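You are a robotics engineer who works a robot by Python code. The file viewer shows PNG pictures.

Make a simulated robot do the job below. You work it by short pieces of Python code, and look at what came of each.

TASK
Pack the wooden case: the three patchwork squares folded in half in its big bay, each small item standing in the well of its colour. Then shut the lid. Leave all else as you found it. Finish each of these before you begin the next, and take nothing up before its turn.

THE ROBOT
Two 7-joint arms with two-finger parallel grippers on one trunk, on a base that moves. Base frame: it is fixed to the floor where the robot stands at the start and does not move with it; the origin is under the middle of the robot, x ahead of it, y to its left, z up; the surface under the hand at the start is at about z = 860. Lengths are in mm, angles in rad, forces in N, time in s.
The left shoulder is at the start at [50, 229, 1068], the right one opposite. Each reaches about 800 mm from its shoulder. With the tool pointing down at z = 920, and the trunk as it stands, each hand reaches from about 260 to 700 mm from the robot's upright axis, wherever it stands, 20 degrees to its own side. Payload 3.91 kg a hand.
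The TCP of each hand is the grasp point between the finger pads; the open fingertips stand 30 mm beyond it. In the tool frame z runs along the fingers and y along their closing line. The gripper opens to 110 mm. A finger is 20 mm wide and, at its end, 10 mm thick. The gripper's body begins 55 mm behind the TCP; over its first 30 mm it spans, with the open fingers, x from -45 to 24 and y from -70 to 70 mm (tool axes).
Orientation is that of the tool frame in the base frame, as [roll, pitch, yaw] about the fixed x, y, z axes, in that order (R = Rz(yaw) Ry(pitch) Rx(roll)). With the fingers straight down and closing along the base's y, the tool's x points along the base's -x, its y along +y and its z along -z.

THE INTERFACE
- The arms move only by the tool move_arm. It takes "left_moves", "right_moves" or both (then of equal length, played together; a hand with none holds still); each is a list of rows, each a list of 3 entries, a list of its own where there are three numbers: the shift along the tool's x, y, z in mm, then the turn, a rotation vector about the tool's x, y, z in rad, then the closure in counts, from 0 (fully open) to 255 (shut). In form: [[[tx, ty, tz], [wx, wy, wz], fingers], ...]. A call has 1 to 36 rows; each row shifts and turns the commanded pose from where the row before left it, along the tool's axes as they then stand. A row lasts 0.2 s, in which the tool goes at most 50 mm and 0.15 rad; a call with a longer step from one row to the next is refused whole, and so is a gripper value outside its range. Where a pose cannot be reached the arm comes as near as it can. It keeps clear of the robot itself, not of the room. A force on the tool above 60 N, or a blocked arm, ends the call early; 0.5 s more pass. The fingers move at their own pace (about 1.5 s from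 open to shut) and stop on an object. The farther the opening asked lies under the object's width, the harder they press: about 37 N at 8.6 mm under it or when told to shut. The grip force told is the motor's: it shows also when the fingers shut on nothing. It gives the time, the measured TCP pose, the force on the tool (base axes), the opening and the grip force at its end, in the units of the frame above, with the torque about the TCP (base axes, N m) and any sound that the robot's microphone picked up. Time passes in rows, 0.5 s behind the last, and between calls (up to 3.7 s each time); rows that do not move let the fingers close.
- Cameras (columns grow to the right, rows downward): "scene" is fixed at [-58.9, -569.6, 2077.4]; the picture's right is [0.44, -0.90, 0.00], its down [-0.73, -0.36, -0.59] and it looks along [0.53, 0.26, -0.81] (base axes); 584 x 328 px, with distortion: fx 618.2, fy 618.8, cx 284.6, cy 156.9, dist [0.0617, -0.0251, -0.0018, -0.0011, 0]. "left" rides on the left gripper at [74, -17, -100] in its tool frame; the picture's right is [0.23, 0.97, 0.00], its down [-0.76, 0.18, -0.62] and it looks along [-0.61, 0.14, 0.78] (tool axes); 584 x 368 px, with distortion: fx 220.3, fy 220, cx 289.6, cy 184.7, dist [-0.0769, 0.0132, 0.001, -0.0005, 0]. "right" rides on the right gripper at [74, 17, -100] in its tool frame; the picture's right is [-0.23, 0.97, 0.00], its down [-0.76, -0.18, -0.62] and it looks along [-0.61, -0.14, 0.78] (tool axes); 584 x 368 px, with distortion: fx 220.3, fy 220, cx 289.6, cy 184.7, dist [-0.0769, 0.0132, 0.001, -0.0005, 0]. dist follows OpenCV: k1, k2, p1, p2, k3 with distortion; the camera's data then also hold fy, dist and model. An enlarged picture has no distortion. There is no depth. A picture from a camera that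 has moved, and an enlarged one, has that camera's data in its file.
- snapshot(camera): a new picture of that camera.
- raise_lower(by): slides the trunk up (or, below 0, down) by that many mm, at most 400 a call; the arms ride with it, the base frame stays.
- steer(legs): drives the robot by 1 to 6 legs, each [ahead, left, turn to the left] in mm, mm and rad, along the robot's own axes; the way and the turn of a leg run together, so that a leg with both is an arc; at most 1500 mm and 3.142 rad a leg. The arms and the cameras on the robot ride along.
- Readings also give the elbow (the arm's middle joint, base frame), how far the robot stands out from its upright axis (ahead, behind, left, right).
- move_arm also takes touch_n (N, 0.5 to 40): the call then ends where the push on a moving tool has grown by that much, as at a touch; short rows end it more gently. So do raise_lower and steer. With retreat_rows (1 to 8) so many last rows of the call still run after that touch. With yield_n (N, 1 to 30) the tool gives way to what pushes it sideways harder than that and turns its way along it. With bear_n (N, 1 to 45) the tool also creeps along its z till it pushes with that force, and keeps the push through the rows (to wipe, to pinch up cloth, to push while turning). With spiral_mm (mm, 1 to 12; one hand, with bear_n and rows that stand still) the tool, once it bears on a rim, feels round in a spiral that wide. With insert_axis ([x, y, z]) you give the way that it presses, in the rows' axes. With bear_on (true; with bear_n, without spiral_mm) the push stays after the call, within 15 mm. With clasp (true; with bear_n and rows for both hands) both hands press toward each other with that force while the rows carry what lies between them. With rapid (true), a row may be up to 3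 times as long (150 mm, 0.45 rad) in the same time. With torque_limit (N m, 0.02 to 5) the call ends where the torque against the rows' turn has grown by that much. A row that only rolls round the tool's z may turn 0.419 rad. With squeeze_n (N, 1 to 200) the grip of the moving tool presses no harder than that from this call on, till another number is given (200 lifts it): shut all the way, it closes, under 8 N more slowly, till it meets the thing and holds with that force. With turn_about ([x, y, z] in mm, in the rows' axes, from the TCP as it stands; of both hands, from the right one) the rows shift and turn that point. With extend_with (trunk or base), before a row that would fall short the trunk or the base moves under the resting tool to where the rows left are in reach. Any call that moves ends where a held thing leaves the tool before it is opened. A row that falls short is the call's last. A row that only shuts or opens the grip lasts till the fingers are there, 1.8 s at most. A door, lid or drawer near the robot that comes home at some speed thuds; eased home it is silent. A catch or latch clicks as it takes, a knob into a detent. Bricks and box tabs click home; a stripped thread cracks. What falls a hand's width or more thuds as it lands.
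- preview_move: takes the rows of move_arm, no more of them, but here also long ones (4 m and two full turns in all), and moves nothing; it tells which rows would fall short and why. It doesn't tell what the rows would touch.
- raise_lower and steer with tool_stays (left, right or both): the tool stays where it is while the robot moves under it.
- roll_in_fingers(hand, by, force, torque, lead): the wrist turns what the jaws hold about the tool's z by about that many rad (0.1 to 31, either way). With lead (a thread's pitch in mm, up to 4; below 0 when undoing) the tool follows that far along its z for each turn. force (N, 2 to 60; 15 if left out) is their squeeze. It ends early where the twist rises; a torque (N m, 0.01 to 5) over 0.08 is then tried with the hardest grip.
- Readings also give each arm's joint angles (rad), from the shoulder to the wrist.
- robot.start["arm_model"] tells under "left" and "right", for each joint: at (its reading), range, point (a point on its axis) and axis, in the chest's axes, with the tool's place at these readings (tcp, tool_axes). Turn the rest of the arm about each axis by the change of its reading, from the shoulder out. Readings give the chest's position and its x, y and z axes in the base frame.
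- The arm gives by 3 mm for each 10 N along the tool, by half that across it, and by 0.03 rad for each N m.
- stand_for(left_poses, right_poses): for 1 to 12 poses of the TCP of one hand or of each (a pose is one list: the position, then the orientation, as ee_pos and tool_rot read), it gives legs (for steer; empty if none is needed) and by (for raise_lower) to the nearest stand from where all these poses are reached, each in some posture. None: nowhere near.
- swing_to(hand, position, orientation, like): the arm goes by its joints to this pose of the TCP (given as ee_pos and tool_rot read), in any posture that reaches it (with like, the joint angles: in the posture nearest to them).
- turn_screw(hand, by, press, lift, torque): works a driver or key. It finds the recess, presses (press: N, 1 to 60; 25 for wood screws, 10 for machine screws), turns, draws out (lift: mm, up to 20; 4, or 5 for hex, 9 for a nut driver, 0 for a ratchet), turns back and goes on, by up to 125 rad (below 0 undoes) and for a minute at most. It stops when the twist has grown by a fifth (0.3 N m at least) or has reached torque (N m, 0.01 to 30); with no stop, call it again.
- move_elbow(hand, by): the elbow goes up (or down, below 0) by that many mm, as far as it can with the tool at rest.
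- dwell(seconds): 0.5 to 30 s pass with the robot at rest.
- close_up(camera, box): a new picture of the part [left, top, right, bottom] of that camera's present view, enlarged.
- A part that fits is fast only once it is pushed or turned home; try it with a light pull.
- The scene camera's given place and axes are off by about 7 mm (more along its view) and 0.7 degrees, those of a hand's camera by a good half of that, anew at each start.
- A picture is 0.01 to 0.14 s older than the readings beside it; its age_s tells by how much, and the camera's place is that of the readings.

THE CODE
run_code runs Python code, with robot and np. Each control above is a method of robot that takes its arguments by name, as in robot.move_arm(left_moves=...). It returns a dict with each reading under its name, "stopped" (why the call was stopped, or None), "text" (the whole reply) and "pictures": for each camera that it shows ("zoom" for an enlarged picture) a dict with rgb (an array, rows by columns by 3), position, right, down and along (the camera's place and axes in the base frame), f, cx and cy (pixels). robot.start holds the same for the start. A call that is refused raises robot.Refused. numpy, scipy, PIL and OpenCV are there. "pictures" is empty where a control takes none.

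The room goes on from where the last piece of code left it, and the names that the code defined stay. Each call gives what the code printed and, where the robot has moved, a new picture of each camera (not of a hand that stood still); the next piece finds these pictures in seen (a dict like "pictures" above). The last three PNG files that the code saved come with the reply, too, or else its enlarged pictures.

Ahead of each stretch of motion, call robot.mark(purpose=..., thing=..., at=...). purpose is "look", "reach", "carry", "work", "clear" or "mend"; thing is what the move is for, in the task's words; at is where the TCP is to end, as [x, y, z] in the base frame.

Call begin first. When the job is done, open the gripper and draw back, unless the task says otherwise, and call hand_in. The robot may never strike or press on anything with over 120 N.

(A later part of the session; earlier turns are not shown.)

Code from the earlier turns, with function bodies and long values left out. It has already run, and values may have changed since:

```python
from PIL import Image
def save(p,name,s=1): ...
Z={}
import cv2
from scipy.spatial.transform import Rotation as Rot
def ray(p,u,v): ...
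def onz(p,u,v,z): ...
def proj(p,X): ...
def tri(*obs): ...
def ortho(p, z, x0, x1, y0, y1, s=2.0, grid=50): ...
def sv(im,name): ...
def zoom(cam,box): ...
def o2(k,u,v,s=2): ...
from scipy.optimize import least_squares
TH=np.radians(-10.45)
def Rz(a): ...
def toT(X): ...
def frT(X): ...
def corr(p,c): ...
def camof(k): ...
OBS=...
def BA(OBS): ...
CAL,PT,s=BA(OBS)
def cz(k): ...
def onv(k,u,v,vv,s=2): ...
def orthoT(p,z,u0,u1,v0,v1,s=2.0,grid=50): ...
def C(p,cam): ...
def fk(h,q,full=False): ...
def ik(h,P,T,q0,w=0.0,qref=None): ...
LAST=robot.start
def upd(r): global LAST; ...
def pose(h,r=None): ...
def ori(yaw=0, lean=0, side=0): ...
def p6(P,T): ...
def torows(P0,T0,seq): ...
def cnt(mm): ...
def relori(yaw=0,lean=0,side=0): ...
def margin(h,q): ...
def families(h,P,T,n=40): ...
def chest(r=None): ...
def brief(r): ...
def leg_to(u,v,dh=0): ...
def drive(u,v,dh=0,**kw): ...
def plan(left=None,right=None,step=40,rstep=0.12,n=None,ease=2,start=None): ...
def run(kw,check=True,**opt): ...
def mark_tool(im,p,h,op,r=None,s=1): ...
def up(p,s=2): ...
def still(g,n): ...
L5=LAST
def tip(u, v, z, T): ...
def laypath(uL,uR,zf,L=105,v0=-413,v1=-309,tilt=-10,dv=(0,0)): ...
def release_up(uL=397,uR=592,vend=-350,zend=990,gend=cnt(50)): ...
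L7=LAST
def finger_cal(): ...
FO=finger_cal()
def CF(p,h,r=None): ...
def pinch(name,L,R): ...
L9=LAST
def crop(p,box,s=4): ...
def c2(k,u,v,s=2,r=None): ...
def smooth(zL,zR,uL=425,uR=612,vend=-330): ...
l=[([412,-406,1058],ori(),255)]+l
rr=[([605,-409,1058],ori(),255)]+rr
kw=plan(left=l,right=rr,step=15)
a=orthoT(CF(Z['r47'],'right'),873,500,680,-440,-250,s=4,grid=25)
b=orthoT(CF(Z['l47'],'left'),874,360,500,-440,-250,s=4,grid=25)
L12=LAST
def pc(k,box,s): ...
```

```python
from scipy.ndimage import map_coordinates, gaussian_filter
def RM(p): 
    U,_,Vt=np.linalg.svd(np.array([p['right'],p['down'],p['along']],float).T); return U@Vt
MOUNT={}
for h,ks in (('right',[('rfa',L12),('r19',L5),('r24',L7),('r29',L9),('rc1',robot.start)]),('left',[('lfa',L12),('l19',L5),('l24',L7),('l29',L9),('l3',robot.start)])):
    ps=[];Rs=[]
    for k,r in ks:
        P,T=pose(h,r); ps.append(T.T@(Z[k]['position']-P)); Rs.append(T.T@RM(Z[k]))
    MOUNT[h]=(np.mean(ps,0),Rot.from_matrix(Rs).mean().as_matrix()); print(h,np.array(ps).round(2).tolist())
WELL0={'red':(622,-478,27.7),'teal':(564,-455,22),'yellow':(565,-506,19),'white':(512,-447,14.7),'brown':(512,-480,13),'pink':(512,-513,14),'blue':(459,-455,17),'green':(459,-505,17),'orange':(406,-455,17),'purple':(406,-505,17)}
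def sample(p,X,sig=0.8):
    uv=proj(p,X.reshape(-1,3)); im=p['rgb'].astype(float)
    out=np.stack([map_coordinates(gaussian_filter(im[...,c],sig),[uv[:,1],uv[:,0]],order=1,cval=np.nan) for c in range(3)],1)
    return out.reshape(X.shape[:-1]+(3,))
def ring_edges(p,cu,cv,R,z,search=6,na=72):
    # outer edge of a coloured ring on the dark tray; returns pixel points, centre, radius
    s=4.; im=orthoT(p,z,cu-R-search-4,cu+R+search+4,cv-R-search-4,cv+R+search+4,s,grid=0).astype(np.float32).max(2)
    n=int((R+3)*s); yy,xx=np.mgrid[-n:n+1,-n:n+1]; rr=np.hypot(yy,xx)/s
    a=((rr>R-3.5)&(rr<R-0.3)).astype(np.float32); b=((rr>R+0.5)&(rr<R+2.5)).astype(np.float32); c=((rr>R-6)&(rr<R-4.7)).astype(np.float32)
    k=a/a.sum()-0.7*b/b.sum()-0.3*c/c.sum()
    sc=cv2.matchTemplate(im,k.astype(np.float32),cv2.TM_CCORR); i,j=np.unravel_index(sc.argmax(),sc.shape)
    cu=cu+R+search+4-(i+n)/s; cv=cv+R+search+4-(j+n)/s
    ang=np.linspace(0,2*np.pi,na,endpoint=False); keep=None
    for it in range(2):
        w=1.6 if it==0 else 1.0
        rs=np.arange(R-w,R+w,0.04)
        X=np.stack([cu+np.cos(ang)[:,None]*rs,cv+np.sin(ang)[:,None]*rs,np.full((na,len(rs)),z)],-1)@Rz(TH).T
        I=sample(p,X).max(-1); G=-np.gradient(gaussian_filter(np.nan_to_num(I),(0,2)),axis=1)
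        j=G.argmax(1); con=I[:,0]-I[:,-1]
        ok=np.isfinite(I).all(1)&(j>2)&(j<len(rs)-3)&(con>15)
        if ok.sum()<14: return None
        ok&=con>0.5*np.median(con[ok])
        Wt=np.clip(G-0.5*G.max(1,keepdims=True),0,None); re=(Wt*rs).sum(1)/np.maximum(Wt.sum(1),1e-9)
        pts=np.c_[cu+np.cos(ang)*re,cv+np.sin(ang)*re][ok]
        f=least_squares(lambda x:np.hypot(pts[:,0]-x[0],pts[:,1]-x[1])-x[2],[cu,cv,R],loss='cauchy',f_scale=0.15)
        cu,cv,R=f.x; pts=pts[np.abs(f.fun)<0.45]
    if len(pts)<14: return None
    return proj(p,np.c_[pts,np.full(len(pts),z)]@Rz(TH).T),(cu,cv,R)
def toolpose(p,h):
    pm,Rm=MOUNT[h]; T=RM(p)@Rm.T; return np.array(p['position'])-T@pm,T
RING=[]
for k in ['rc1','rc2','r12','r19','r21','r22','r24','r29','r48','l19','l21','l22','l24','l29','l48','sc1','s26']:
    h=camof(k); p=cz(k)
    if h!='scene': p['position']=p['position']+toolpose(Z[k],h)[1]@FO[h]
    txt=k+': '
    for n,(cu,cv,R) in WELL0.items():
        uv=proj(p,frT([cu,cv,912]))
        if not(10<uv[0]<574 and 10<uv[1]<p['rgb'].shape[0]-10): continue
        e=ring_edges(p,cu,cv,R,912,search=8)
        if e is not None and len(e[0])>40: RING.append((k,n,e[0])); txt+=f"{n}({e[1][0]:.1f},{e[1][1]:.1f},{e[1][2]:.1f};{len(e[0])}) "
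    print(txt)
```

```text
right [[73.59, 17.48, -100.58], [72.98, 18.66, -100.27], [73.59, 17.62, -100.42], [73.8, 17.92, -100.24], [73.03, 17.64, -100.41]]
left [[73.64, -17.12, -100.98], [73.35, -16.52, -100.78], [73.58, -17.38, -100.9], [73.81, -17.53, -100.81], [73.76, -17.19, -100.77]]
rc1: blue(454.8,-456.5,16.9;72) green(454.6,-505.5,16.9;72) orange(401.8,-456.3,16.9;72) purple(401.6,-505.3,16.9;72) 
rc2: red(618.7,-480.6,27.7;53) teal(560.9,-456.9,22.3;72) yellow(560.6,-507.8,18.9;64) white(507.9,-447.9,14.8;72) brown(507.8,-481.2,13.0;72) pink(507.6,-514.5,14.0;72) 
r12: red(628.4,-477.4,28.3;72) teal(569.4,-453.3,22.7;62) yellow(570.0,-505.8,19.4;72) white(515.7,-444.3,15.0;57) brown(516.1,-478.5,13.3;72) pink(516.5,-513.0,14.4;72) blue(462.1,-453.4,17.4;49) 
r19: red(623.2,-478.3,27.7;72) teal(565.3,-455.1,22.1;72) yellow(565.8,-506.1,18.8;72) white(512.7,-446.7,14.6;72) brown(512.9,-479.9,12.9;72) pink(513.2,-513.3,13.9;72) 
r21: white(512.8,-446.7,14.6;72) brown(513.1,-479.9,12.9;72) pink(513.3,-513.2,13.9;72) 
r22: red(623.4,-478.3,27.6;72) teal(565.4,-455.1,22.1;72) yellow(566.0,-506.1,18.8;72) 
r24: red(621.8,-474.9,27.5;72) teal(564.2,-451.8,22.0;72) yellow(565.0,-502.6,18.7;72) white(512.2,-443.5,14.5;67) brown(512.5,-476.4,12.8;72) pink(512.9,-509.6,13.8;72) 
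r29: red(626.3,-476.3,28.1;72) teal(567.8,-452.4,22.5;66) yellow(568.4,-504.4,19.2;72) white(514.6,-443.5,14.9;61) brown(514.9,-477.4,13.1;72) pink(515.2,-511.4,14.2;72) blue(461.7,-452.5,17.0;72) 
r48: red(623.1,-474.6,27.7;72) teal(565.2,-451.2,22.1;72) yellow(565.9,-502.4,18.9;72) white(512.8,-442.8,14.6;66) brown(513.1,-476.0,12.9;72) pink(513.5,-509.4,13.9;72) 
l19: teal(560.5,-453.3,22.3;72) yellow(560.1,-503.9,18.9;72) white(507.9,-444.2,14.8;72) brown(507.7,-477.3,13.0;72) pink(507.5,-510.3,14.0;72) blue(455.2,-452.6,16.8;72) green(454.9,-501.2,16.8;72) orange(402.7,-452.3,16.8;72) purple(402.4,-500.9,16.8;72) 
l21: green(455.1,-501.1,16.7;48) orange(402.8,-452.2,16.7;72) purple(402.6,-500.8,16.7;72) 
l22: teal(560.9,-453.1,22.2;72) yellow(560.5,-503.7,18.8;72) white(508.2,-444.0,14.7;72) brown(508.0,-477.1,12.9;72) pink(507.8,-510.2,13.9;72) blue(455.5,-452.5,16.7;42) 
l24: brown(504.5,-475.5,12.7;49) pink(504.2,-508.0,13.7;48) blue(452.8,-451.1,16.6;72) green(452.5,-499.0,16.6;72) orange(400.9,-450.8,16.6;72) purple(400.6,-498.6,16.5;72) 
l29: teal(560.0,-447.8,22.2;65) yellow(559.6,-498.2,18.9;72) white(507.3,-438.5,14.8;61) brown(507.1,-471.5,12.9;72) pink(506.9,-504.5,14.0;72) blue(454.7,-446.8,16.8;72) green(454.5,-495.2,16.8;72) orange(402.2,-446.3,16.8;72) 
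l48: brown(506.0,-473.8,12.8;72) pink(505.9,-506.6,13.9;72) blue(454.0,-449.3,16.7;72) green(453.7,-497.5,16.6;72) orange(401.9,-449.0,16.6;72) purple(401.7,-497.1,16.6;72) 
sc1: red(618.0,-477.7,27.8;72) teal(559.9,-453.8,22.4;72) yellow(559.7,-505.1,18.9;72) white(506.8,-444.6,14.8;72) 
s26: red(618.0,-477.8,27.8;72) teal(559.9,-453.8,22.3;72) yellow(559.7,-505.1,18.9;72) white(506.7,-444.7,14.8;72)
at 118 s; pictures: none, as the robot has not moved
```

```python
FING={'right':[('rfa',325,86,10,-60.1),('rfa',374,205,-10,-60.1),('rfb',196,92,10,60.1),('rc2',107.1,150.6,10,-110),('rc2',152.4,233.6,-10,-110),('r10',520.9,45.4,10,110)],
      'left':[('lfa',360,92,10,-60.1),('lfb',253,70,10,60.1),('lfb',201,198,-10,60.1),('l3',44.6,36.1,10,-110),('l3',46.9,110.9,-10,-110),('l3',494.4,136.9,10,110),('l3',463.9,197.1,-10,110)]}
def gid(k): return 'scene' if k[0]=='s' else (k[0],)+tuple(np.round(Z[k]['position'],0))
def camfull(p,h,c,e):
    q=corr(p,c)
    if e is not None:
        P=toolpose(p,h)[0]; Re=Rot.from_rotvec(e[3:]).as_matrix()
        q['position']=P+Re@(q['position']-P)+e[:3]
        for a in ('right','down','along'): q[a]=Re@q[a]
    return q
def rays(p,uv):
    uv=np.atleast_2d(uv)
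    if 'dist' in p and p['dist'] is not None: return np.array([ray(p,*x)[1] for x in uv])
    return ((uv[:,:1]-p['cx'])/p['f'])*p['right']+((uv[:,1:]-p['cy'])/p['f'])*p['down']+p['along']
def onzs(p,uv,z):
    d=rays(p,uv); return p['position']+d*((z-p['position'][2])/d[:,2:3])
GIDS=sorted({gid(k) for k,_,_ in RING}|{gid(o[0]) for v in OBS.values() for o in v},key=str); GIDS.remove('scene')
WN=list(WELL0); PN=list(OBS); cams=['scene','left','right']; SC=np.array([1,1,1,.01,.01,.01])
def unpack(x):
    i=0; Cc={c:x[6*j:6*j+6]*SC for j,c in enumerate(cams)}; i=18
    E={g:x[i+6*j:i+6*j+6]*SC for j,g in enumerate(GIDS)}; i+=6*len(GIDS)
    W=dict(zip(WN,x[i:i+30].reshape(-1,3))); i+=30
    misc=x[i:i+5]; i+=5
    return Cc,E,W,misc,dict(zip(PN,x[i:].reshape(-1,3)))
def res2(x):
    Cc,E,W,(zr,zq,zc,dl,xw),P=unpack(x); r=[]; cache={}
    def cam(k):
        if k not in cache: cache[k]=camfull(Z[k],camof(k),Cc[camof(k)],E.get(gid(k)))
        return cache[k]
    for k,n,uv in RING:
        X=onzs(cam(k),uv[::3],zr)@Rz(TH); r.append((np.hypot(X[:,0]-W[n][0],X[:,1]-W[n][1])-W[n][2])/0.25)
    for n in PN:
        for k,u,v in OBS[n]: r.append((proj(cam(k),P[n])-[(u+.5)/2-.5,(v+.5)/2-.5])/0.9)
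        if n[0]=='q': r.append([(P[n][2]-zq)/0.5])
        if n[:2]=='c_': r.append([(P[n][2]-zc)/0.5])
    for h in FING:
        for k,u,v,fx,op in FING[h]:
            Pt,T=toolpose(Z[k],h); X=Pt+T@np.array([np.sign(fx)*xw,op/2+np.sign(op)*dl,30])
            r.append((proj(corr(Z[k],Cc[h]),X)-[u,v])/(Z[k]['f']/900))
    for c in cams:
        s=1 if c=='scene' else 0.6
        r.append(Cc[c][:3]/(5*s)); r.append(Cc[c][3:]/(0.008*s))
    for g in GIDS: r.append(E[g][:3]/2.0); r.append(E[g][3:]/0.004)
    r.append([(zq-860.5)/1.5,dl/0.7,(xw-10)/0.7])
    return np.concatenate([np.ravel(a) for a in r])
x0=np.r_[np.concatenate([CAL[c]/SC for c in cams]),np.zeros(6*len(GIDS)),np.ravel([WELL0[n] for n in WN]),[912,861,913,0,10],np.ravel([PT[n] for n in PN])]
s2=least_squares(res2,x0,loss='soft_l1',max_nfev=25)
CAL2,EE,WELL,misc,PT2=unpack(s2.x)
print(s2.cost,len(s2.fun),'misc',misc.round(2).tolist())
for c in CAL2: print(c,CAL2[c][:3],np.degrees(CAL2[c][3:]).round(2).tolist())
for g in GIDS: print(g[0],toT(g[1:]),toT(EE[g][:3]),np.degrees(toT(EE[g][3:])).round(2).tolist())
for n in WN: print(n,WELL[n].round(2).tolist())
for n in PN: print(n,toT(PT2[n]),end='; ')
for h in FING:
    print(h,[ (proj(corr(Z[k],CAL2[h]),toolpose(Z[k],h)[0]+toolpose(Z[k],h)[1]@np.array([np.sign(fx)*misc[4],op/2+np.sign(op)*misc[3],30]))-[u,v]).round(1).tolist() for k,u,v,fx,op in FING[h]])
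```

```text
377.10996569651024 2415 misc [906.55, 865.95, 913.25, 0.85, 9.79]
scene [ 2.5 -6.  -3. ] [-0.5, 0.14, -0.43]
left [3.1 3.1 5.7] [0.26, 0.93, 0.01]
right [-2.1 -0.3 -0.8] [0.31, -0.52, 0.37]
l [ 327.9 -410.3 1166. ] [ 1.1 -1.  -0.6] [-0.44, 0.19, -0.16]
l [ 323.  -367.5 1090. ] [ 0.9 -0.4  0.2] [-0.42, 0.05, -0.1]
l [ 330.1 -350.9 1106. ] [ 0.7 -2.1  0.1] [-0.33, 0.14, -0.18]
l [ 323.3 -203.7 1169. ] [ 0.7 -2.  -0.1] [-0.4, 0.18, -0.19]
l [ 344.6   22.9 1330. ] [-0.  -2.2 -0.4] [-0.82, 0.12, -0.4]
r [ 303.1 -298.  1371. ] [ 0.6  5.1 -0.8] [-0.47, -0.18, 0.46]
r [ 460.8  -22.8 1190. ] [-0.5 -3.   0.1] [0.44, 0.03, -0.24]
r [ 526.8 -380.8 1166. ] [-0.4 -0.4 -0.1] [0.41, 0.26, -0.25]
r [ 518.9 -332.4 1091. ] [ 0.  -0.7  0.9] [0.4, 0.23, -0.36]
r [ 522.1 -316.6 1106. ] [-0.2 -2.   0.3] [0.47, 0.24, -0.36]
r [ 518.9 -172.7 1168. ] [-0.5 -2.1 -0.1] [0.45, 0.19, -0.23]
red [622.85, -478.27, 28.0]
teal [564.34, -454.33, 22.54]
yellow [564.26, -505.98, 19.12]
white [510.79, -445.31, 14.94]
brown [510.73, -479.09, 13.14]
pink [510.68, -512.88, 14.18]
blue [457.19, -454.21, 17.16]
green [457.12, -503.89, 17.13]
orange [403.58, -454.16, 17.17]
purple [403.52, -503.84, 17.11]
c_bl [ 662.2 -259.3  913.4]; c_div [ 655.1 -425.7  913.7]; c_fl [ 366.6 -259.7  913. ]; c_fr [ 366.4 -532.6  913.1]; c_divf [ 373.2 -424.3  913.2]; c_br [ 662.4 -533.8  913.3]; white_top [ 641.9 -219.6  892.9]; bayfloor [ 655.6 -422.9  874. ]; w_white [ 507.8 -444.2  912.6]; w_teal [ 561.4 -453.4  911.2]; q_bfr [ 612.7 -240.6  864.1]; q_bnl [367.6   9.7 863.4]; q_bnr [ 364.8 -237.5  863.9]; q_bfl [614.8   6.8 863.8]; q_ynr [366.   27.1 863.4]; q_ynl [367.  276.  864.2]; q_yfr [613.3  24.6 863.9]; q_yfl [615.4 273.2 863.9]; q_rnr [365.4 293.7 864.2]; q_rfr [613.5 290.9 863.8]; q_rnl [368.9 539.5 863.4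]; green_top [640.7 242.9 904. ]; orange_top [640.9 333.3 904.9]; right [[-0.4, -0.2], [0.8, 1.3], [-1.1, -2.8], [4.0, 1.2], [3.8, 2.0], [-1.0, -2.4]]
left [[-11.0, 6.3], [-11.4, 4.0], [-10.4, 3.7], [-6.2, 2.9], [-6.2, 3.8], [-5.8, 1.6], [-6.6, 1.4]]
at 118 s; pictures: none, as the robot has not moved
```

```python
s2=least_squares(res2,s2.x,method='lm',x_scale='jac',max_nfev=4000)
def report():
    global CAL2,EE,WELL,misc,PT2
    CAL2,EE,WELL,misc,PT2=unpack(s2.x)
    print(s2.cost,len(s2.fun),'misc',misc.round(2).tolist())
    for c in CAL2: print(c,CAL2[c][:3],np.degrees(CAL2[c][3:]).round(2).tolist())
    for g in GIDS: print(g[0],toT(g[1:]),toT(EE[g][:3]),np.degrees(toT(EE[g][3:])).round(2).tolist())
    for n in WN: print(n,WELL[n].round(2).tolist())
    for n in PN: print(n,toT(PT2[n]),end='; ')
    for h in FING:
        print(h,[ (proj(corr(Z[k],CAL2[h]),toolpose(Z[k],h)[0]+toolpose(Z[k],h)[1]@np.array([np.sign(fx)*misc[4],op/2+np.sign(op)*misc[3],30]))-[u,v]).round(1).tolist() for k,u,v,fx,op in FING[h]])
report()
```

```text
190.57653973585857 2415 misc [906.51, 859.27, 907.79, 0.7, 9.61]
scene [ 9.9 -3.8 -3.3] [-0.36, -0.25, -0.59]
left [2.6 4.  6.5] [0.42, 0.62, -0.24]
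right [-3.  -0.2  0.3] [0.42, -0.12, 0.19]
l [ 327.9 -410.3 1166. ] [ 1.2  0.5 -0.8] [0.01, 0.08, 0.16]
l [ 323.  -367.5 1090. ] [ 0.8  1.  -0.1] [-0.02, -0.03, 0.21]
l [ 330.1 -350.9 1106. ] [ 0.6 -0.8 -0.1] [0.08, 0.05, 0.14]
l [ 323.3 -203.7 1169. ] [-0.3 -1.  -0.6] [0.01, 0.08, 0.13]
l [ 344.6   22.9 1330. ] [-0.8 -2.2 -1.5] [0.03, 0.16, 0.06]
r [ 303.1 -298.  1371. ] [0.7 4.4 0.3] [-0.51, -0.28, 0.41]
r [ 460.8  -22.8 1190. ] [-2.2 -2.   0.4] [0.19, -0.05, -0.27]
r [ 526.8 -380.8 1166. ] [-0.   1.2  0.6] [0.25, 0.16, -0.3]
r [ 518.9 -332.4 1091. ] [0.3 1.  1.6] [0.19, 0.14, -0.4]
r [ 522.1 -316.6 1106. ] [-0.1 -0.4  1. ] [0.26, 0.16, -0.41]
r [ 518.9 -172.7 1168. ] [-1.2 -0.6  0.5] [0.22, 0.13, -0.29]
red [624.32, -476.36, 27.97]
teal [565.72, -452.79, 22.52]
yellow [565.92, -504.37, 19.1]
white [512.18, -444.09, 14.93]
brown [512.31, -477.81, 13.12]
pink [512.46, -511.54, 14.16]
blue [458.71, -453.27, 17.13]
green [458.91, -502.86, 17.1]
orange [405.19, -453.51, 17.14]
purple [405.4, -503.1, 17.08]
c_bl [ 666.6 -256.3  907.9]; c_div [ 660.4 -423.7  908. ]; c_fl [ 368.7 -258.4  907.5]; c_fr [ 370.3 -534.6  907.8]; c_divf [ 376.4 -425.   907.8]; c_br [ 668.6 -532.1  907.8]; white_top [ 645.8 -216.4  887.4]; bayfloor [ 661.3 -420.9  868. ]; w_white [ 511.9 -444.   906.9]; w_teal [ 565.9 -452.7  905.7]; q_bfr [ 616.4 -237.7  859.2]; q_bnl [367.5  13.2 859.2]; q_bnr [ 366.5 -236.1  859.3]; q_bfl [617.   11.4 859.3]; q_ynr [365.8  30.8 859.2]; q_ynl [366.5 280.6 859.3]; q_yfr [615.3  29.4 859.3]; q_yfl [616.2 279.2 859.3]; q_rnr [364.8 298.5 859.3]; q_rfr [614.1 296.9 859.2]; q_rnl [365.7 547.4 859.3]; green_top [642.5 250.  898.6]; orange_top [641.8 339.9 899.9]; right [[-1.4, -0.3], [-1.4, 0.3], [-0.5, -1.0], [1.8, 0.9], [0.7, 1.1], [-0.1, -0.8]]
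left [[1.2, 1.0], [-0.1, 0.5], [0.6, -0.9], [-0.0, -0.3], [-0.6, -0.1], [0.4, 0.4], [-0.6, -0.3]]
at 118 s; pictures: none, as the robot has not moved
```

```python
ZR=906.5; ZT=859.0
EDEF={'left':np.mean([EE[g] for g in GIDS if g[0]=='l' and g[3]<1200],0),'right':np.mean([EE[g] for g in GIDS if g[0]=='r' and g[3]<1200],0),'scene':None}
for h in ('left','right'): EDEF[h][:3]=0
def K(p,h): return camfull(p,h,CAL2[h],EDEF[h])
def kz(k): return camfull(Z[k],camof(k),CAL2[camof(k)],EE.get(gid(k),EDEF[camof(k)]))
from scipy.spatial import ConvexHull
ANG=np.linspace(0,2*np.pi,90,endpoint=False)
def solid(base,prof,Rm=np.eye(3)):
    return np.concatenate([np.c_[r*np.cos(ANG),r*np.sin(ANG),np.full(len(ANG),z)] for z,r in prof])@Rm.T+base
def support(p,base,prof,N,Rm=np.eye(3)): return (proj(p,solid(base,prof,Rm))@N.T).max(0)
def outline(p,base,prof,Rm=np.eye(3),n=120):
    uv=proj(p,solid(base,prof,Rm)); H=uv[ConvexHull(uv).vertices]; H=np.r_[H,H[:1]]
    s=np.r_[0,np.cumsum(np.linalg.norm(np.diff(H,axis=0),axis=1))]; t=np.linspace(0,s[-1],n,endpoint=False)
    Q=np.c_[np.interp(t,s,H[:,0]),np.interp(t,s,H[:,1])]; i=np.searchsorted(s,t,side='right')-1; d=H[i+1]-H[i]; d/=np.linalg.norm(d,axis=1,keepdims=True)
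    N=np.c_[d[:,1],-d[:,0]]; N*=np.sign(((Q-Q.mean(0))*N).sum(1))[:,None]
    return Q,N
def lab(p):
    if '_lab' not in p:
        L=cv2.cvtColor(p['rgb'].astype(np.float32)/255,cv2.COLOR_RGB2Lab); p['_lab']=cv2.GaussianBlur(L,(0,0),1.0)*np.float32([0.8,1,1])
    return p['_lab']
def edges(p,Q,N,w):
    t=np.arange(-w,w+.01,0.25); S=Q[:,None]+N[:,None]*t[None,:,None]; L=lab(p)
    I=np.stack([map_coordinates(L[...,c],[S[...,1],S[...,0]],order=1,cval=np.nan) for c in range(3)],-1)
    G=np.linalg.norm(np.gradient(I,axis=1),axis=2)*4; ok=np.isfinite(G).all(1); G=np.nan_to_num(G)
    j=(G*(1-0.3*(t/w)**2)).argmax(1); gm=G[np.arange(len(j)),j]; ok&=(j>1)&(j<len(t)-2)&(gm>1.5)
    Wt=np.clip(G-0.6*gm[:,None],0,None)*(np.abs(t[None]-t[j][:,None])<2.5); te=(Wt*t).sum(1)/np.maximum(Wt.sum(1),1e-9)
    return (Q+N*te[:,None])[ok],N[ok]
def profile(kind,d):
    if kind=='cyl': return [(0,d[0]),(d[1],d[0])]
    return [(0,d[0]),(d[1]-d[2],d[0]),(d[1],d[3])]
ITEM={'white':['tap',[9,30,7,6.3],(645,-217)],'pink':['tap',[7.5,52,10,3],(700,-175)],'purple':['cyl',[11.5,40],(648,-109)],'yellow':['tap',[13.5,30,2,11.5],(693,-46)],
'red':['dome',[22,34,12,10],(661,51)],'teal':['tap',[16.5,31,1.5,15],(657,190)],'green':['cyl',[11.5,40],(643,248)],'orange':['cyl',[11.5,40],(644,340)],'blue':['cyl',[11.5,40],(660,473)],'brown':['tap',[7,58,2,5],(669,526)]}
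def prof(n,d=None):
    kind=ITEM[n][0]; d=ITEM[n][1] if d is None else d
    if kind=='dome': return [(0,d[0]),(d[1]-d[2],d[0])]+[(d[1]-d[2]+d[2]*np.sin(a),(d[0]-1)*np.cos(a)) for a in (0.3,0.6,0.9,1.2,1.5)]
    return profile(kind,d)
def coarse(p,base,pf,rng_=7,Rm=np.eye(3)):
    # best picture shift of the outline, as a start
    Q,N=outline(p,base,pf,Rm); L=lab(p); gx=cv2.Sobel(L,cv2.CV_32F,1,0)/8; gy=cv2.Sobel(L,cv2.CV_32F,0,1)/8
    mm=p['f']/np.linalg.norm(base-p['position']); w=int(rng_*mm); best=(-1,0,0)
    for dx in range(-w,w+1):
        x=np.clip(np.round(Q[:,0]+dx).astype(int),0,L.shape[1]-1)
        y=np.clip(np.round(Q[None,:,1]+np.arange(-w,w+1)[:,None]).astype(int),0,L.shape[0]-1)
        sc=np.minimum(np.linalg.norm(gx[y,x]*N[:,:1]+gy[y,x]*N[:,1:],axis=-1),6).sum(1)
        if sc.max()>best[0]: best=(sc.max(),dx,sc.argmax()-w)
    return np.array(best[1:],float)
def draw(p,base,pf,Rm=np.eye(3),size=290,pad=8,sh=0):
    Q,N=outline(p,base,pf,Rm,60); Q=Q+sh; c=(Q.min(0)+Q.max(0))/2; w=(Q.max(0)-Q.min(0)).max()*0.65+pad; s=size/(2*w)
    A=np.array([[s,0,size/2-s*c[0]],[0,s,size/2-s*c[1]]]); im=cv2.warpAffine(p['rgb'],A,(size,size),flags=cv2.INTER_CUBIC)
    for q in Q: cv2.circle(im,tuple(np.round(A@np.r_[q,1]).astype(int).tolist()),1,(0,255,255),-1)
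    return im
VIEWS={'white':['s10','r18','r23','r46','r25'],'pink':['s10','r10','r18','r46','r25'],'purple':['s10','r10','r18','r46','r30'],'yellow':['s10','r10','r18','r46','r30'],'red':['s20','r10','r45','r46','r30'],
'teal':['s19','s5','r17','r45','r4'],'green':['s19','s5','r17','r45','r42'],'orange':['s19','s12','r17','r4','l3'],'blue':['s19','s12','r44','r17','r4'],'brown':['s19','s12','r44','r41']}
ims=[]
for n,ks in VIEWS.items():
    ps=[kz(k) for k in ks]; d=np.array(ITEM[n][1],float); d0=d.copy(); c=np.array(ITEM[n][2],float)
    B=lambda c:frT([c[0],c[1],ZT]); mm=np.array([p['f']/np.linalg.norm(B(c)-p['position']) for p in ps])
    sh=np.array([coarse(p,B(c),prof(n,d)) for p in ps])
    for w in (2.0,1.2,0.8,0.6):
        Es=[]
        for p,s_,m in zip(ps,sh,mm):
            Q,N=outline(p,B(c),prof(n,d)); Es.append(edges(p,Q+s_,N,max(2.5,w*m)))
        def f(x):
            c_,d_,sh_=x[:2],x[2:2+len(d)],x[2+len(d):].reshape(-1,2)
            r=[(((E-s_)*N).sum(1)-support(p,B(c_),prof(n,d_),N))/0.7 for p,(E,N),s_ in zip(ps,Es,sh_)]
            return np.concatenate(r+[(sh_/mm[:,None]).ravel()/3,(d_-d0)/4])
        x=least_squares(f,np.r_[c,d,sh.ravel()],loss='cauchy',f_scale=1.0).x
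        c,d,sh=x[:2],x[2:2+len(d)],x[2+len(d):].reshape(-1,2)
    ITEM[n][1]=list(d); ITEM[n][2]=tuple(c); print(n,c,d.round(2).tolist(),'shifts mm',(sh/mm[:,None]).round(1).tolist())
    row=[draw(p,B(c),prof(n),size=200,sh=s_) for p,s_ in zip(ps,sh)]; ims.append(np.hstack(row+[np.zeros((200,200,3),np.uint8)]*(5-len(row))))
sv(np.vstack(ims[:5]),'a.png'); sv(np.vstack(ims[5:]),'b.png')
```

```text
white [ 647.4 -214.1] [9.77, 26.91, 6.52, 7.87] shifts mm [[1.3, 0.7], [-0.3, 4.2], [-3.4, 0.7], [4.4, 7.0], [-1.5, 0.3]]
pink [ 698.6 -172.5] [8.94, 48.96, 14.0, 4.05] shifts mm [[1.0, 2.4], [-5.7, -0.4], [-2.5, 2.4], [1.0, 4.3], [-2.1, -1.0]]
purple [ 645.9 -104.8] [11.31, 36.83] shifts mm [[3.2, -0.4], [-6.1, 3.4], [-3.6, 6.6], [-1.3, 9.9], [-4.3, 2.6]]
yellow [692.9 -47.3] [13.77, 28.93, 2.14, 11.63] shifts mm [[0.6, 0.9], [-3.6, -0.1], [-0.3, 2.6], [3.1, 4.5], [-2.3, -0.7]]
red [662.1  55.8] [22.5, 44.56, 21.12, 10.0] shifts mm [[3.4, 2.6], [-7.7, 0.5], [-0.9, 5.1], [-0.9, 5.1], [-8.0, 0.0]]
teal [662.1 193.4] [17.15, 31.37, 1.13, 15.0] shifts mm [[-0.4, 3.0], [-0.5, 3.0], [-2.2, -0.4], [-0.3, 1.1], [-1.7, -3.0]]
green [644.2 252.4] [11.35, 36.91] shifts mm [[-0.7, -0.3], [-0.7, -0.3], [0.4, 2.5], [0.1, 4.1], [0.5, 4.4]]
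orange [645.3 346. ] [11.27, 36.99] shifts mm [[0.4, 0.9], [0.6, 1.0], [-2.4, 2.4], [0.1, 0.1], [-1.9, 0.0]]
blue [662.  473.6] [11.37, 36.81] shifts mm [[-0.2, 3.5], [-0.2, 3.6], [-4.1, 1.4], [-3.8, -1.6], [1.5, -3.4]]
brown [669.9 526.4] [7.66, 52.61, 2.18, 5.3] shifts mm [[-0.5, 2.8], [-0.4, 2.8], [-1.4, 1.3], [-0.7, 0.4]]
at 118 s; pictures: a.png, b.png
```

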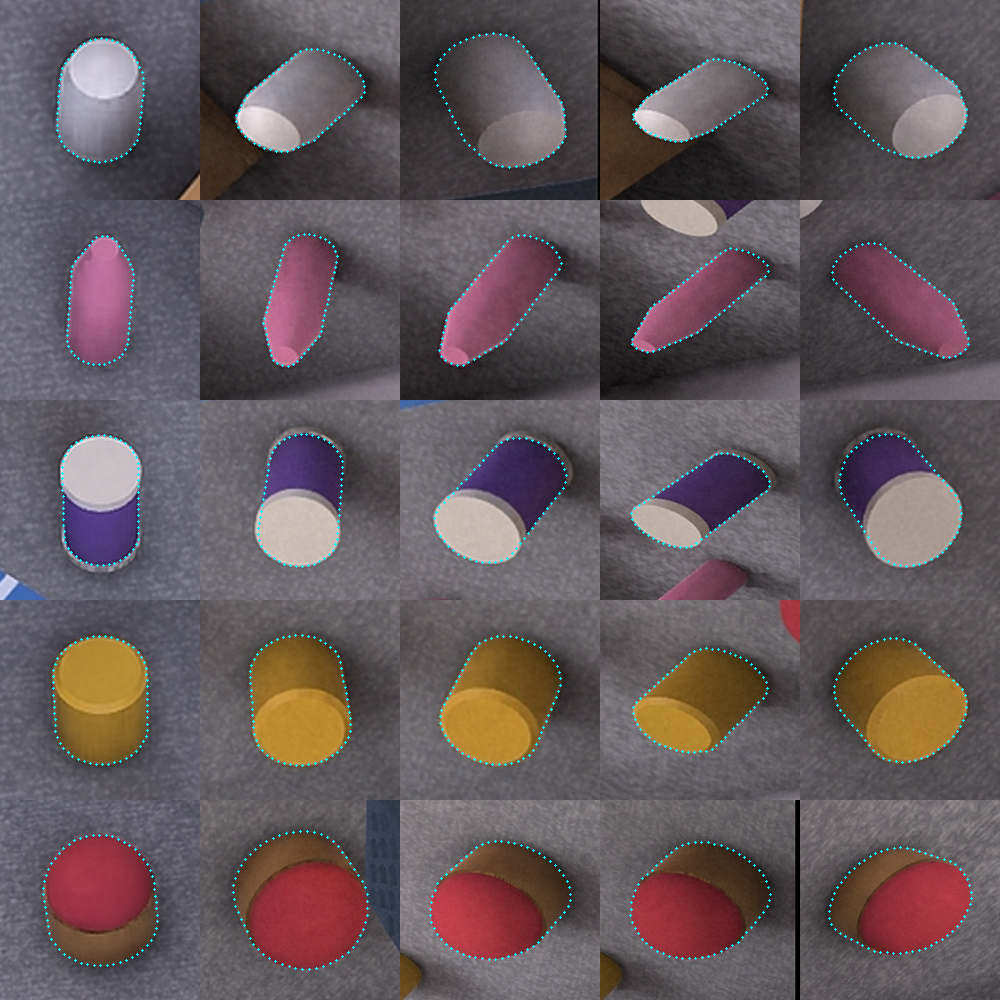

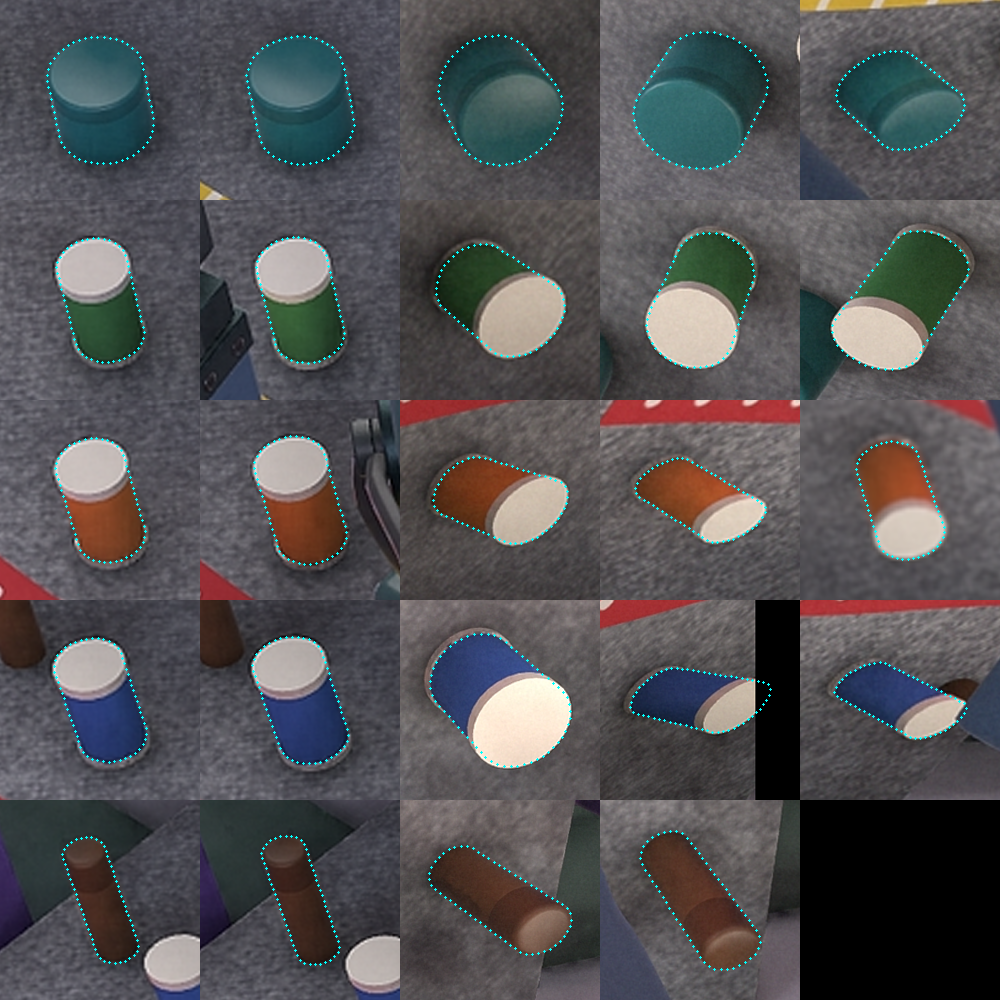

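```python
for n in ('purple','green','orange','blue'): ITEM[n][0]='spool'; ITEM[n][1]=[11.35,40]
_prof=prof
def prof(n,d=None):
    if ITEM[n][0]=='spool': return [(3,11.1),(37,11.8),(40,11.8)]
    return _prof(n,d)
def locate(p,n,c,zb=ZT,rng_=8,freez=False,mask=None,Rm=np.eye(3),pf=None,ws=(2.0,1.2,0.8,0.6)):
    pf=pf or prof(n); x=np.array([c[0],c[1],zb],float); mm=p['f']/np.linalg.norm(frT(x)-p['position'])
    sh=coarse(p,frT(x),pf,rng_,Rm) if rng_ else np.zeros(2)
    for w in ws:
        Q,N=outline(p,frT(x),pf,Rm); Q=Q+sh; sh=np.zeros(2)
        if mask is not None: k=mask(Q,N); Q,N=Q[k],N[k]
        E,N=edges(p,Q,N,max(2.5,w*mm))
        X=(lambda y:y) if freez else (lambda y:np.r_[y[:2],zb])
        f=lambda y:(E*N).sum(1)-support(p,frT(X(y)),pf,N,Rm)
        y=least_squares(f,x,loss='soft_l1').x; s_=least_squares(f,y,loss='cauchy',f_scale=0.15*mm); x=X(s_.x)
    return x,np.median(np.abs(s_.fun))/mm
for n,ks in VIEWS.items():
    print(n,'  '.join(f"{k}{locate(kz(k),n,ITEM[n][2],rng_=11)[0][:2]}" for k in ks))
def ringov(k,n,depths,size=380):
    p=kz(k); cu,cv,R=WELL[n]; uv=proj(p,solid(frT([cu,cv,ZR]),[(0,R)])); c=uv.mean(0); w=(uv.max(0)-uv.min(0)).max()*0.56; s=size/2/w
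    A=np.array([[s,0,size/2-s*c[0]],[0,s,size/2-s*c[1]]]); im=cv2.warpAffine(np.clip(p['rgb']*1.5,0,255).astype(np.uint8),A,(size,size),flags=cv2.INTER_CUBIC)
    for d,col in zip([0]+depths,[(255,255,255),(0,255,255),(255,255,0),(0,255,0)]):
        for q in proj(p,solid(frT([cu,cv,ZR-d]),[(0,R-4)]))[::2]: cv2.circle(im,tuple(np.round(A@np.r_[q,1]).astype(int).tolist()),1,col,-1)
    return im
sv(np.vstack([np.hstack([ringov(k,n,[12,16,20]) for k,n in row]) for row in ([('r22','red'),('r22','teal'),('r22','yellow')],[('r21','white'),('r21','brown'),('r21','pink')],[('l21','orange'),('l21','purple'),('l19','blue')])]),'w.png')
```

```text
white s10[ 647.5 -215.6]  r18[ 650.6 -217.1]  r23[ 647.8 -216.2]  r46[ 652.2 -217.2]  r25[ 647.4 -215.1]
pink s10[ 697.  -174.8]  r10[ 696.9 -177.4]  r18[ 700.4 -176. ]  r46[ 702.  -175.8]  r25[ 697.3 -174.1]
purple s10[ 646.5 -108.5]  r10[ 646.2 -110.7]  r18[ 649.1 -108.2]  r46[ 651.2 -108.5]  r30[ 645.7 -109.5]
yellow s10[692.4 -48.5]  r10[692.  -50.7]  r18[695.5 -48.9]  r46[697.1 -48.6]  r30[691.8 -49.3]
red s20[661.7  51.1]  r10[661.   48.9]  r45[666.2  51.9]  r46[666.2  51.9]  r30[660.7  50.1]
teal s19[659.  191.2]  s5[659.  191.2]  r17[661.2 191.4]  r45[663.1 192.6]  r4[659.2 190.8]
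green s19[642.3 250.6]  s5[642.2 250.6]  r17[644.6 251. ]  r45[646.4 252.4]  r42[646.  253.7]
orange s19[643.2 342.5]  s12[643.2 342.2]  r17[645.  341.9]  r4[643.4 342.1]  l3[643.7 341.9]
blue s19[656.7 467.1]  s12[656.7 467. ]  r44[660.6 468.9]  r17[659.2 467.5]  r4[657.4 468.2]
brown s19[667.2 524.4]  s12[667.3 524.4]  r44[670.9 525.6]  r41[670.3 525.9]
at 118 s; pictures: w.png
```

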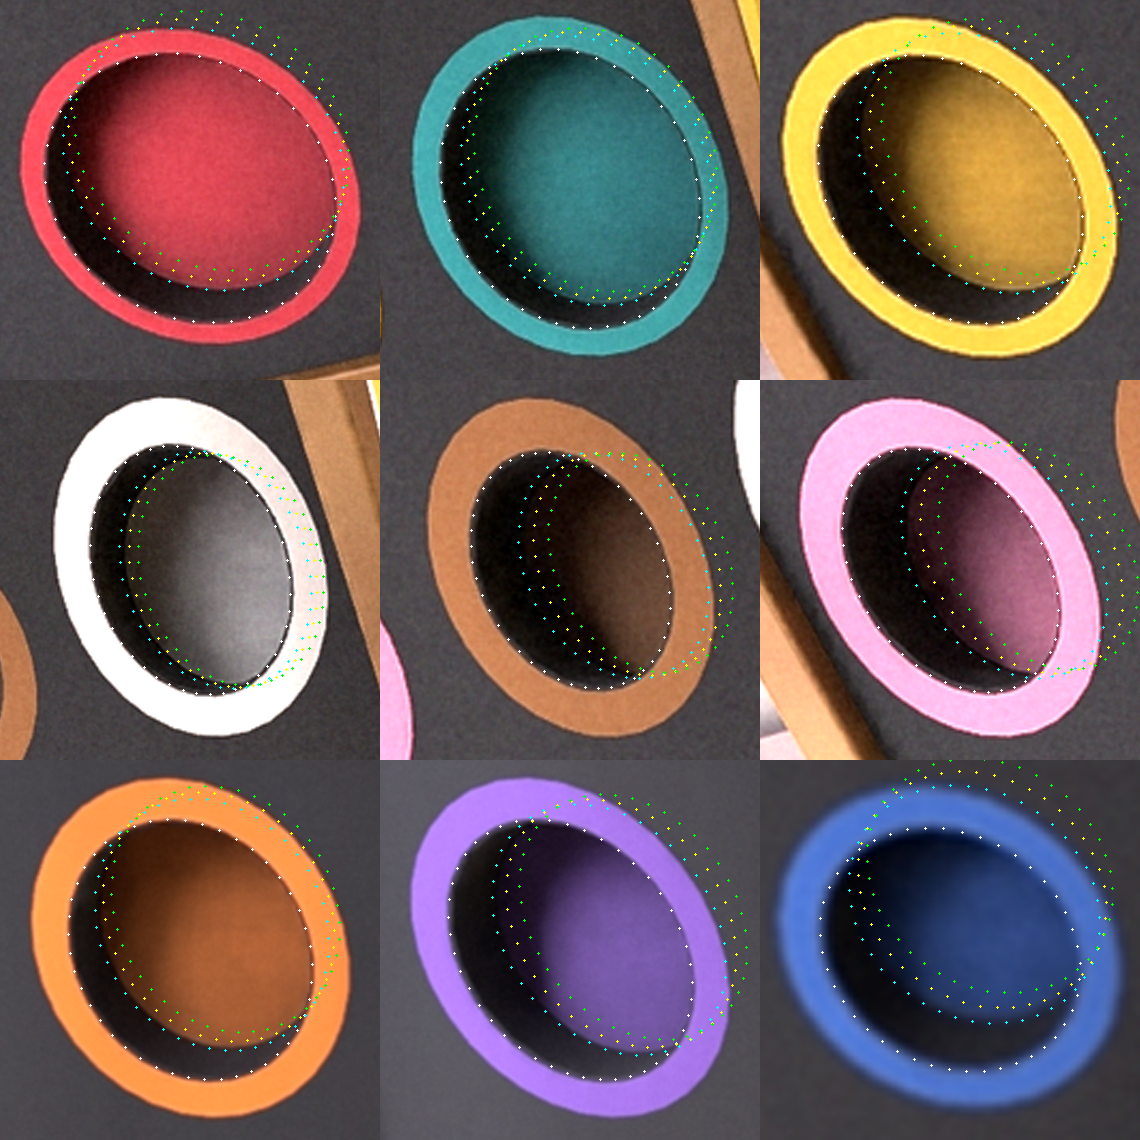

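```python
POS={'white':(647.5,-215.6),'pink':(697,-174.8),'purple':(646.5,-108.5),'yellow':(692.4,-48.5),'red':(661.7,51.1),'teal':(659,191.2),'green':(642.3,250.6),'orange':(643.2,342.4),'blue':(656.7,467),'brown':(667.2,524.4)}
DEPTH={'white':12,'pink':12.5,'purple':13.5,'yellow':12,'red':12,'teal':12,'green':13.5,'orange':13.5,'blue':13.5,'brown':17.5}
GH={'white':15.5,'pink':22,'purple':24,'yellow':17,'red':16,'teal':18,'green':24,'orange':24,'blue':24,'brown':35}   # finger tip centre above the item's foot
def tcp_for(n,c,zb,T,fwd=3):
    # TCP (table frame) with the item's axis at c and its foot at zb
    f=-toT(T[:,0]); f[2]=0; f/=np.linalg.norm(f)
    return np.array([c[0],c[1],zb+GH[n]])+f*fwd-toT(T[:,2])*30
def chk(h,base,p,T,q0):
    q,e=ik(h,np.array(p)-[base[0],base[1],1068],Rz(-TH)@T,np.array(q0)); return q,e
qL=np.array([1.9,0.2,-1.8,1.2,1.8,-1.0,1.1])
for base in [(35,-370),(35,-410)]:
    print(base)
    for n,a,y1,y2 in [('red',20,15,-15),('yellow',20,0,-15),('teal',30,30,-15),('white',25,0,-15),('pink',20,0,-15),('purple',20,0,-15)]:
        T1=ori(y1,a);T2=ori(y2,a)
        q1,e1=chk('left',base,tcp_for(n,POS[n],ZT+40,T1),T1,qL); q2,e2=chk('left',base,tcp_for(n,WELL[n],ZR+40,T2),T2,qL)
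        print('  ',n,q1.round(2).tolist(),round(e1,1),'|',q2.round(2).tolist(),round(e2,1))
    # the same poses, shifted to the present stand, for the robot's own check of its body
    off=np.array([27.9-base[0],-289.5-base[1],0])
    seq=[(frT(tcp_for(n,WELL[n],ZR+z,ori(-15,20))+off),ori(-15,20),100) for n in ['white','red','yellow','pink','purple'] for z in (30,-12)]
    rows=torows(*pose('left'),[(frT([405,-300,1005]),ori(),100)]+seq)
    rr=torows(*pose('right'),[(frT([480,-650,1040]),ori(),100)]*(len(seq)+1))
    print(robot.preview_move(left_moves=rows,right_moves=rr)['text'])
```

```text
(35, -370)
   red [1.92, 0.84, -2.02, 1.12, 1.69, -1.2, 0.52] 0.0 | [1.91, -0.2, -1.84, 0.82, 1.81, -1.3, 0.74] 0.0
   yellow [1.86, 0.66, -1.95, 1.07, 1.74, -1.19, 0.38] 0.0 | [1.95, -0.18, -1.79, 1.06, 1.75, -1.31, 0.97] 0.0
   teal [1.9, 0.97, -2.06, 0.98, 1.57, -1.05, 0.56] 0.0 | [2.07, 0.04, -1.9, 1.47, 1.61, -1.11, 1.19] 0.0
   white [1.97, 0.5, -2.04, 1.46, 1.59, -1.09, 0.97] 0.0 | [2.11, 0.08, -1.87, 1.62, 1.68, -1.17, 1.26] 0.0
   pink [1.87, 0.43, -1.96, 1.08, 1.73, -1.19, 0.62] 0.0 | [2.06, -0.15, -1.82, 1.28, 1.81, -1.27, 1.14] 0.0
   purple [1.96, 0.7, -2.0, 1.39, 1.68, -1.18, 0.66] 0.0 | [2.2, -0.1, -1.76, 1.67, 1.83, -1.25, 1.47] 0.0
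every row is in reach
(35, -410)
   red [1.89, 0.87, -1.99, 1.01, 1.71, -1.21, 0.39] 0.0 | [1.93, -0.05, -1.85, 1.0, 1.79, -1.28, 0.77] 0.0
   yellow [1.85, 0.71, -1.94, 1.0, 1.75, -1.19, 0.27] 0.0 | [2.01, -0.05, -1.85, 1.23, 1.79, -1.26, 0.98] 0.0
   teal [1.84, 0.95, -2.01, 0.79, 1.65, -1.04, 0.38] 0.0 | [2.08, 0.16, -1.91, 1.58, 1.59, -1.1, 1.18] 0.0
   white [1.98, 0.6, -2.04, 1.49, 1.58, -1.08, 0.89] 0.0 | [2.12, 0.21, -1.88, 1.73, 1.66, -1.16, 1.25] 0.0
   pink [1.87, 0.51, -1.96, 1.09, 1.73, -1.19, 0.55] 0.0 | [2.08, -0.02, -1.83, 1.43, 1.8, -1.25, 1.16] 0.0
   purple [1.96, 0.78, -2.0, 1.37, 1.69, -1.19, 0.56] 0.0 | [2.21, 0.02, -1.77, 1.81, 1.82, -1.23, 1.48] 0.0
every row is in reach
at 118 s; pictures: scene
```

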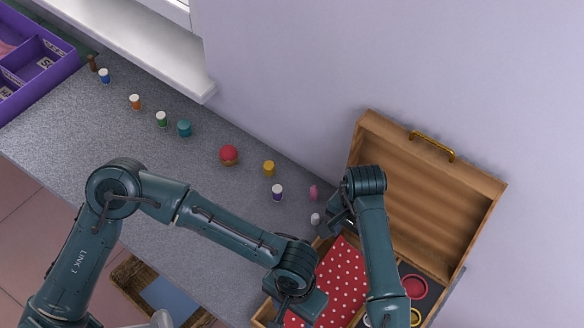

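```python
GH.update(red=17.5,white=17.5,yellow=17.5)
FWD={n:3 for n in GH}; FWD.update(white=6,red=5,yellow=5)
DIA={n:2*max(r for z,r in prof(n)) for n in GH}; HGT={n:max(z for z,r in prof(n)) for n in GH}
def tf(n,c,zb,T): return tcp_for(n,c,zb,T,FWD[n])
def hover_pick(n,T): return tf(n,POS[n],ZT+max(HGT[n]+6-GH[n],24),T)
def zoom_at(h,X,half):
    p=seen[h] if False else robot.snapshot(camera=h)['pictures'][h]
    q=K(p,h) ; pts=np.array([frT(X)+half*np.array(d) for d in np.r_[np.eye(3),-np.eye(3)]]); uv=proj(q,pts); c=proj(q,frT(X)); w=max(np.abs(uv-c).max(),31)
    box=[max(0,c[0]-w*1.3),max(0,c[1]-w),min(p['rgb'].shape[1],c[0]+w*1.3),min(p['rgb'].shape[0],c[1]+w)]
    return K(zoom(h,[int(b) for b in box]),h)
def see_item(h,n,c=None):
    c=POS[n] if c is None else c
    p=zoom_at(h,[c[0],c[1],ZT+HGT[n]/2],max(HGT[n],DIA[n])/2+14)
    x,e=locate(p,n,c,rng_=7); xf,ef=locate(p,n,x,rng_=0,freez=True,ws=(0.8,0.6))
    print(n,'seen at',x[:2].round(2).tolist(),'res',round(e,2),'| free z',xf.round(2).tolist(),round(ef,2))
    return x,p,draw(p,frT(x),prof(n),size=500)
robot.mark(purpose='reach',thing='red pincushion',at=list(frT(tf('red',POS['red'],ZT,ori(15,20)))))
r=drive(35,-395)
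T=ori(15,20); g=cnt(72); hp=hover_pick('red',T)
PARK=([500,-700,1000],ori(25,15),cnt(50))
kw=plan(left=[([540,-130,1005],ori(8,14),g),(hp+[-12,-14,38],T,g),(hp,T,g)],right=[([535,-620,1005],ori(16,10),cnt(54)),([505,-690,1001],ori(24,14.5),cnt(50)),PARK],step=42)
r=run(kw)
if r: x,p,im=see_item('left','red'); sv(im,'i.png')
```

```text
t 119.5 stopped None base [  30.2 -395.3] 0.31 chest z 1068.0
  left T [ 413.2 -432.  1004.6] rot [-0.2 -0.3  1.8] F [-0.2 -0.1 -0.2] open 60.1 grip 0.1 q [2.32, 0.08, -2.0, 1.65, 2.33, -1.25, 1.3]
  right T [ 603.2 -427.3 1005.9] rot [0.1 0.2 1.2] F [ 0.2 -0.2  0.1] open 60.1 grip 0.1 q [1.81, 0.07, -1.56, 0.85, -1.4, 1.74, -2.37]
rows 16
t 123.1 stopped None base [  30.3 -395.6] 0.31 chest z 1068.3
  left T [657.   49.2 937.7] rot [  2.9 -19.7  14.9] F [-0.2  0.1  0.2] open 71.1 grip 0.1 q [1.93, 0.8, -2.12, 1.0, 1.79, -1.15, 0.41]
  right T [ 499.9 -700.  1000.9] rot [  3.2 -14.7  24.6] F [ 0.3 -0.1  0.1] open 51.0 grip 0.0 q [1.79, 1.14, -1.47, 1.83, -1.48, 1.59, -2.86]
  * left joints allow a turn about the tool's z of [3.316, -2.618]
  * right joints allow a turn about the tool's z of [5.76, 0.0]
red seen at [663.03, 51.65] res 0.21 | free z [661.81, 51.42, 861.05] 0.12
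at 123 s; pictures: scene, right, left, i.png
```

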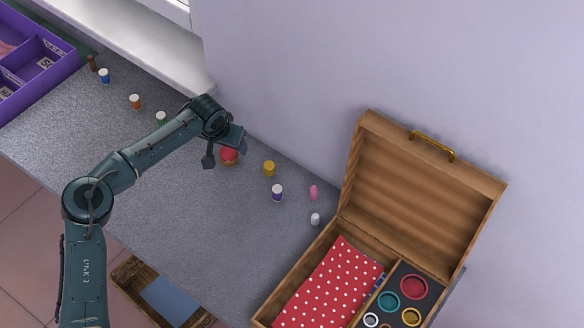

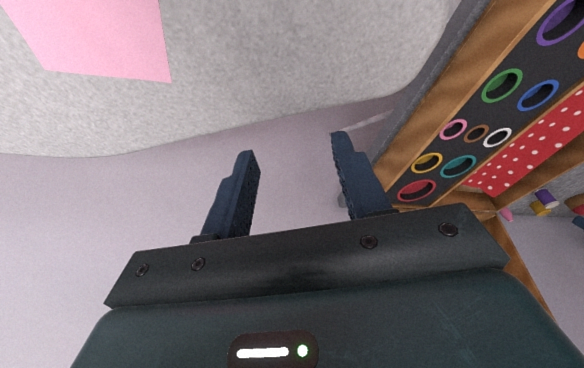

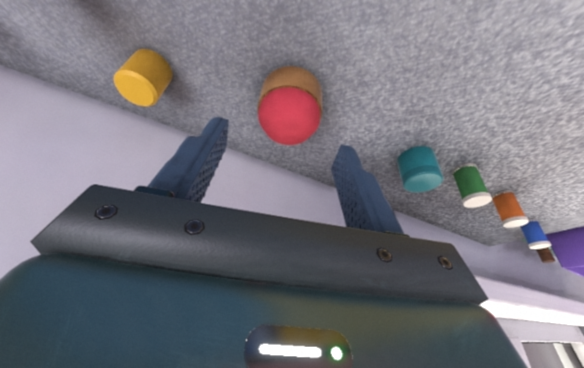

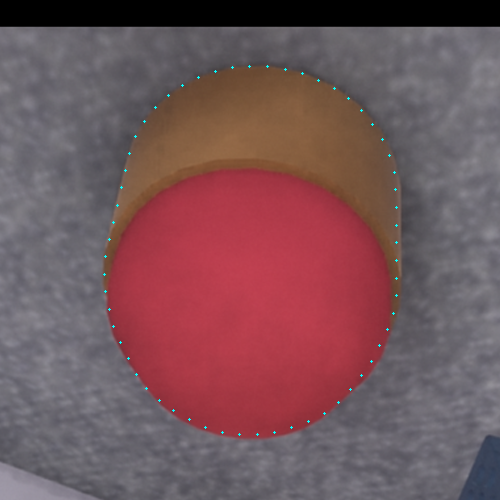

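```python
HELD={}
def grasp(h,n,x,T,sq=15):
    r=run(plan(**{h:[(tf(n,x,ZT,T),T,cnt(DIA[n]+14))]},step=14,ease=1))
    if r is None or r['stopped']: return None
    r=run({h+'_moves':still(255,1)},check=False,squeeze_n=sq)
    P,Tm=pose(h); ft=Tm.T@(frT([x[0],x[1],ZT])-P); print('foot in tool',ft); ft[1]=0
    HELD[h]=dict(n=n,foot=ft,R=Tm.T,T=T)
    return r
def tcp_foot(h,c,zb,T): return np.array([c[0],c[1],zb],float)-toT(T@HELD[h]['foot'])
def carry_path(h,n,T1,T2,hov=14,zc=962):
    P=toT(pose(h)[0]); c=toT(pose(h)[0]+pose(h)[1]@HELD[h]['foot']); w=WELL[n]
    def Tm(k): return Rot.from_rotvec(k*Rot.from_matrix(T2@T1.T).as_rotvec()).as_matrix()@T1
    W=[((c[0]-3,c[1]),ZT+40,0.0),((min(c[0]-45,610),c[1]-min(70,0.35*(c[1]+300))),zc-10,.2),((min((610+w[0])/2,600),-330),zc,.7),((w[0]-5,w[1]+18),ZR+hov+26,.97),(w[:2],ZR+hov,1)]
    return [(tcp_foot(h,c_,z,Tm(k)),Tm(k),255) for c_,z,k in W]
r=grasp('left','red',(662.5,51.5),T)
if r and abs(r['left_opening']-DIA['red'])<5:
    T2=ori(-15,20)
    robot.mark(purpose='carry',thing='red pincushion to the red well',at=list(frT(tcp_foot('left',WELL['red'],ZR-12,T2))))
    r=run(plan(left=carry_path('left','red',T,T2),step=38))
```

```text
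rows 4
t 124.5 stopped None base [  30.3 -395.6] 0.31 chest z 1068.3
  left T [657.7  50.  905. ] rot [  2.5 -20.1  14.9] F [-0.4  0.1  0.2] open 57.9 grip 0.1 q [1.87, 0.82, -2.11, 1.02, 1.77, -1.09, 0.42]
  right T [ 500.1 -700.  1000.7] rot [  3.1 -14.7  24.6] F [ 0.3 -0.1 -0.1] open 51.0 grip 0.1 q [1.79, 1.14, -1.47, 1.83, -1.48, 1.59, -2.86]
  * left joints allow a turn about the tool's z of [3.316, -2.618]
rows 1
t 125.7 stopped None base [  30.3 -395.6] 0.31 chest z 1068.3
  left T [657.7  50.1 904.9] rot [  2.5 -20.1  14.9] F [-0.3  0.   0.1] open 44.9 grip 13.5 q [1.87, 0.82, -2.11, 1.02, 1.77, -1.09, 0.42]
  right T [ 500.1 -700.  1000.7] rot [  3.1 -14.7  24.6] F [ 0.3 -0.1 -0.1] open 51.0 grip 0.1 q [1.79, 1.14, -1.47, 1.83, -1.48, 1.59, -2.86]
  * left_mean force [-0.44, 0.08, 0.11]
  * right_mean force [0.25, -0.1, -0.06]
  * left joints allow a turn about the tool's z of [3.316, -2.618]
foot in tool [11.2  0.2 44.8]
rows 19
t 130.0 stopped None base [  30.3 -395.6] 0.31 chest z 1067.2
  left T [ 618.2 -475.   966.9] rot [ -2.6 -19.9 -14.9] F [-0.3 -0.2 -0.4] open 44.9 grip 14.0 q [1.9, -0.12, -1.9, 0.93, 1.82, -1.23, 0.76]
  right T [ 500.  -699.8 1000.8] rot [  3.1 -14.7  24.6] F [-0.1 -0.1 -0.1] open 51.0 grip 0.1 q [1.79, 1.14, -1.47, 1.83, -1.47, 1.59, -2.86]
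  * left joints allow a turn about the tool's z of [3.665, -2.269]
at 130 s; pictures: scene, left
```

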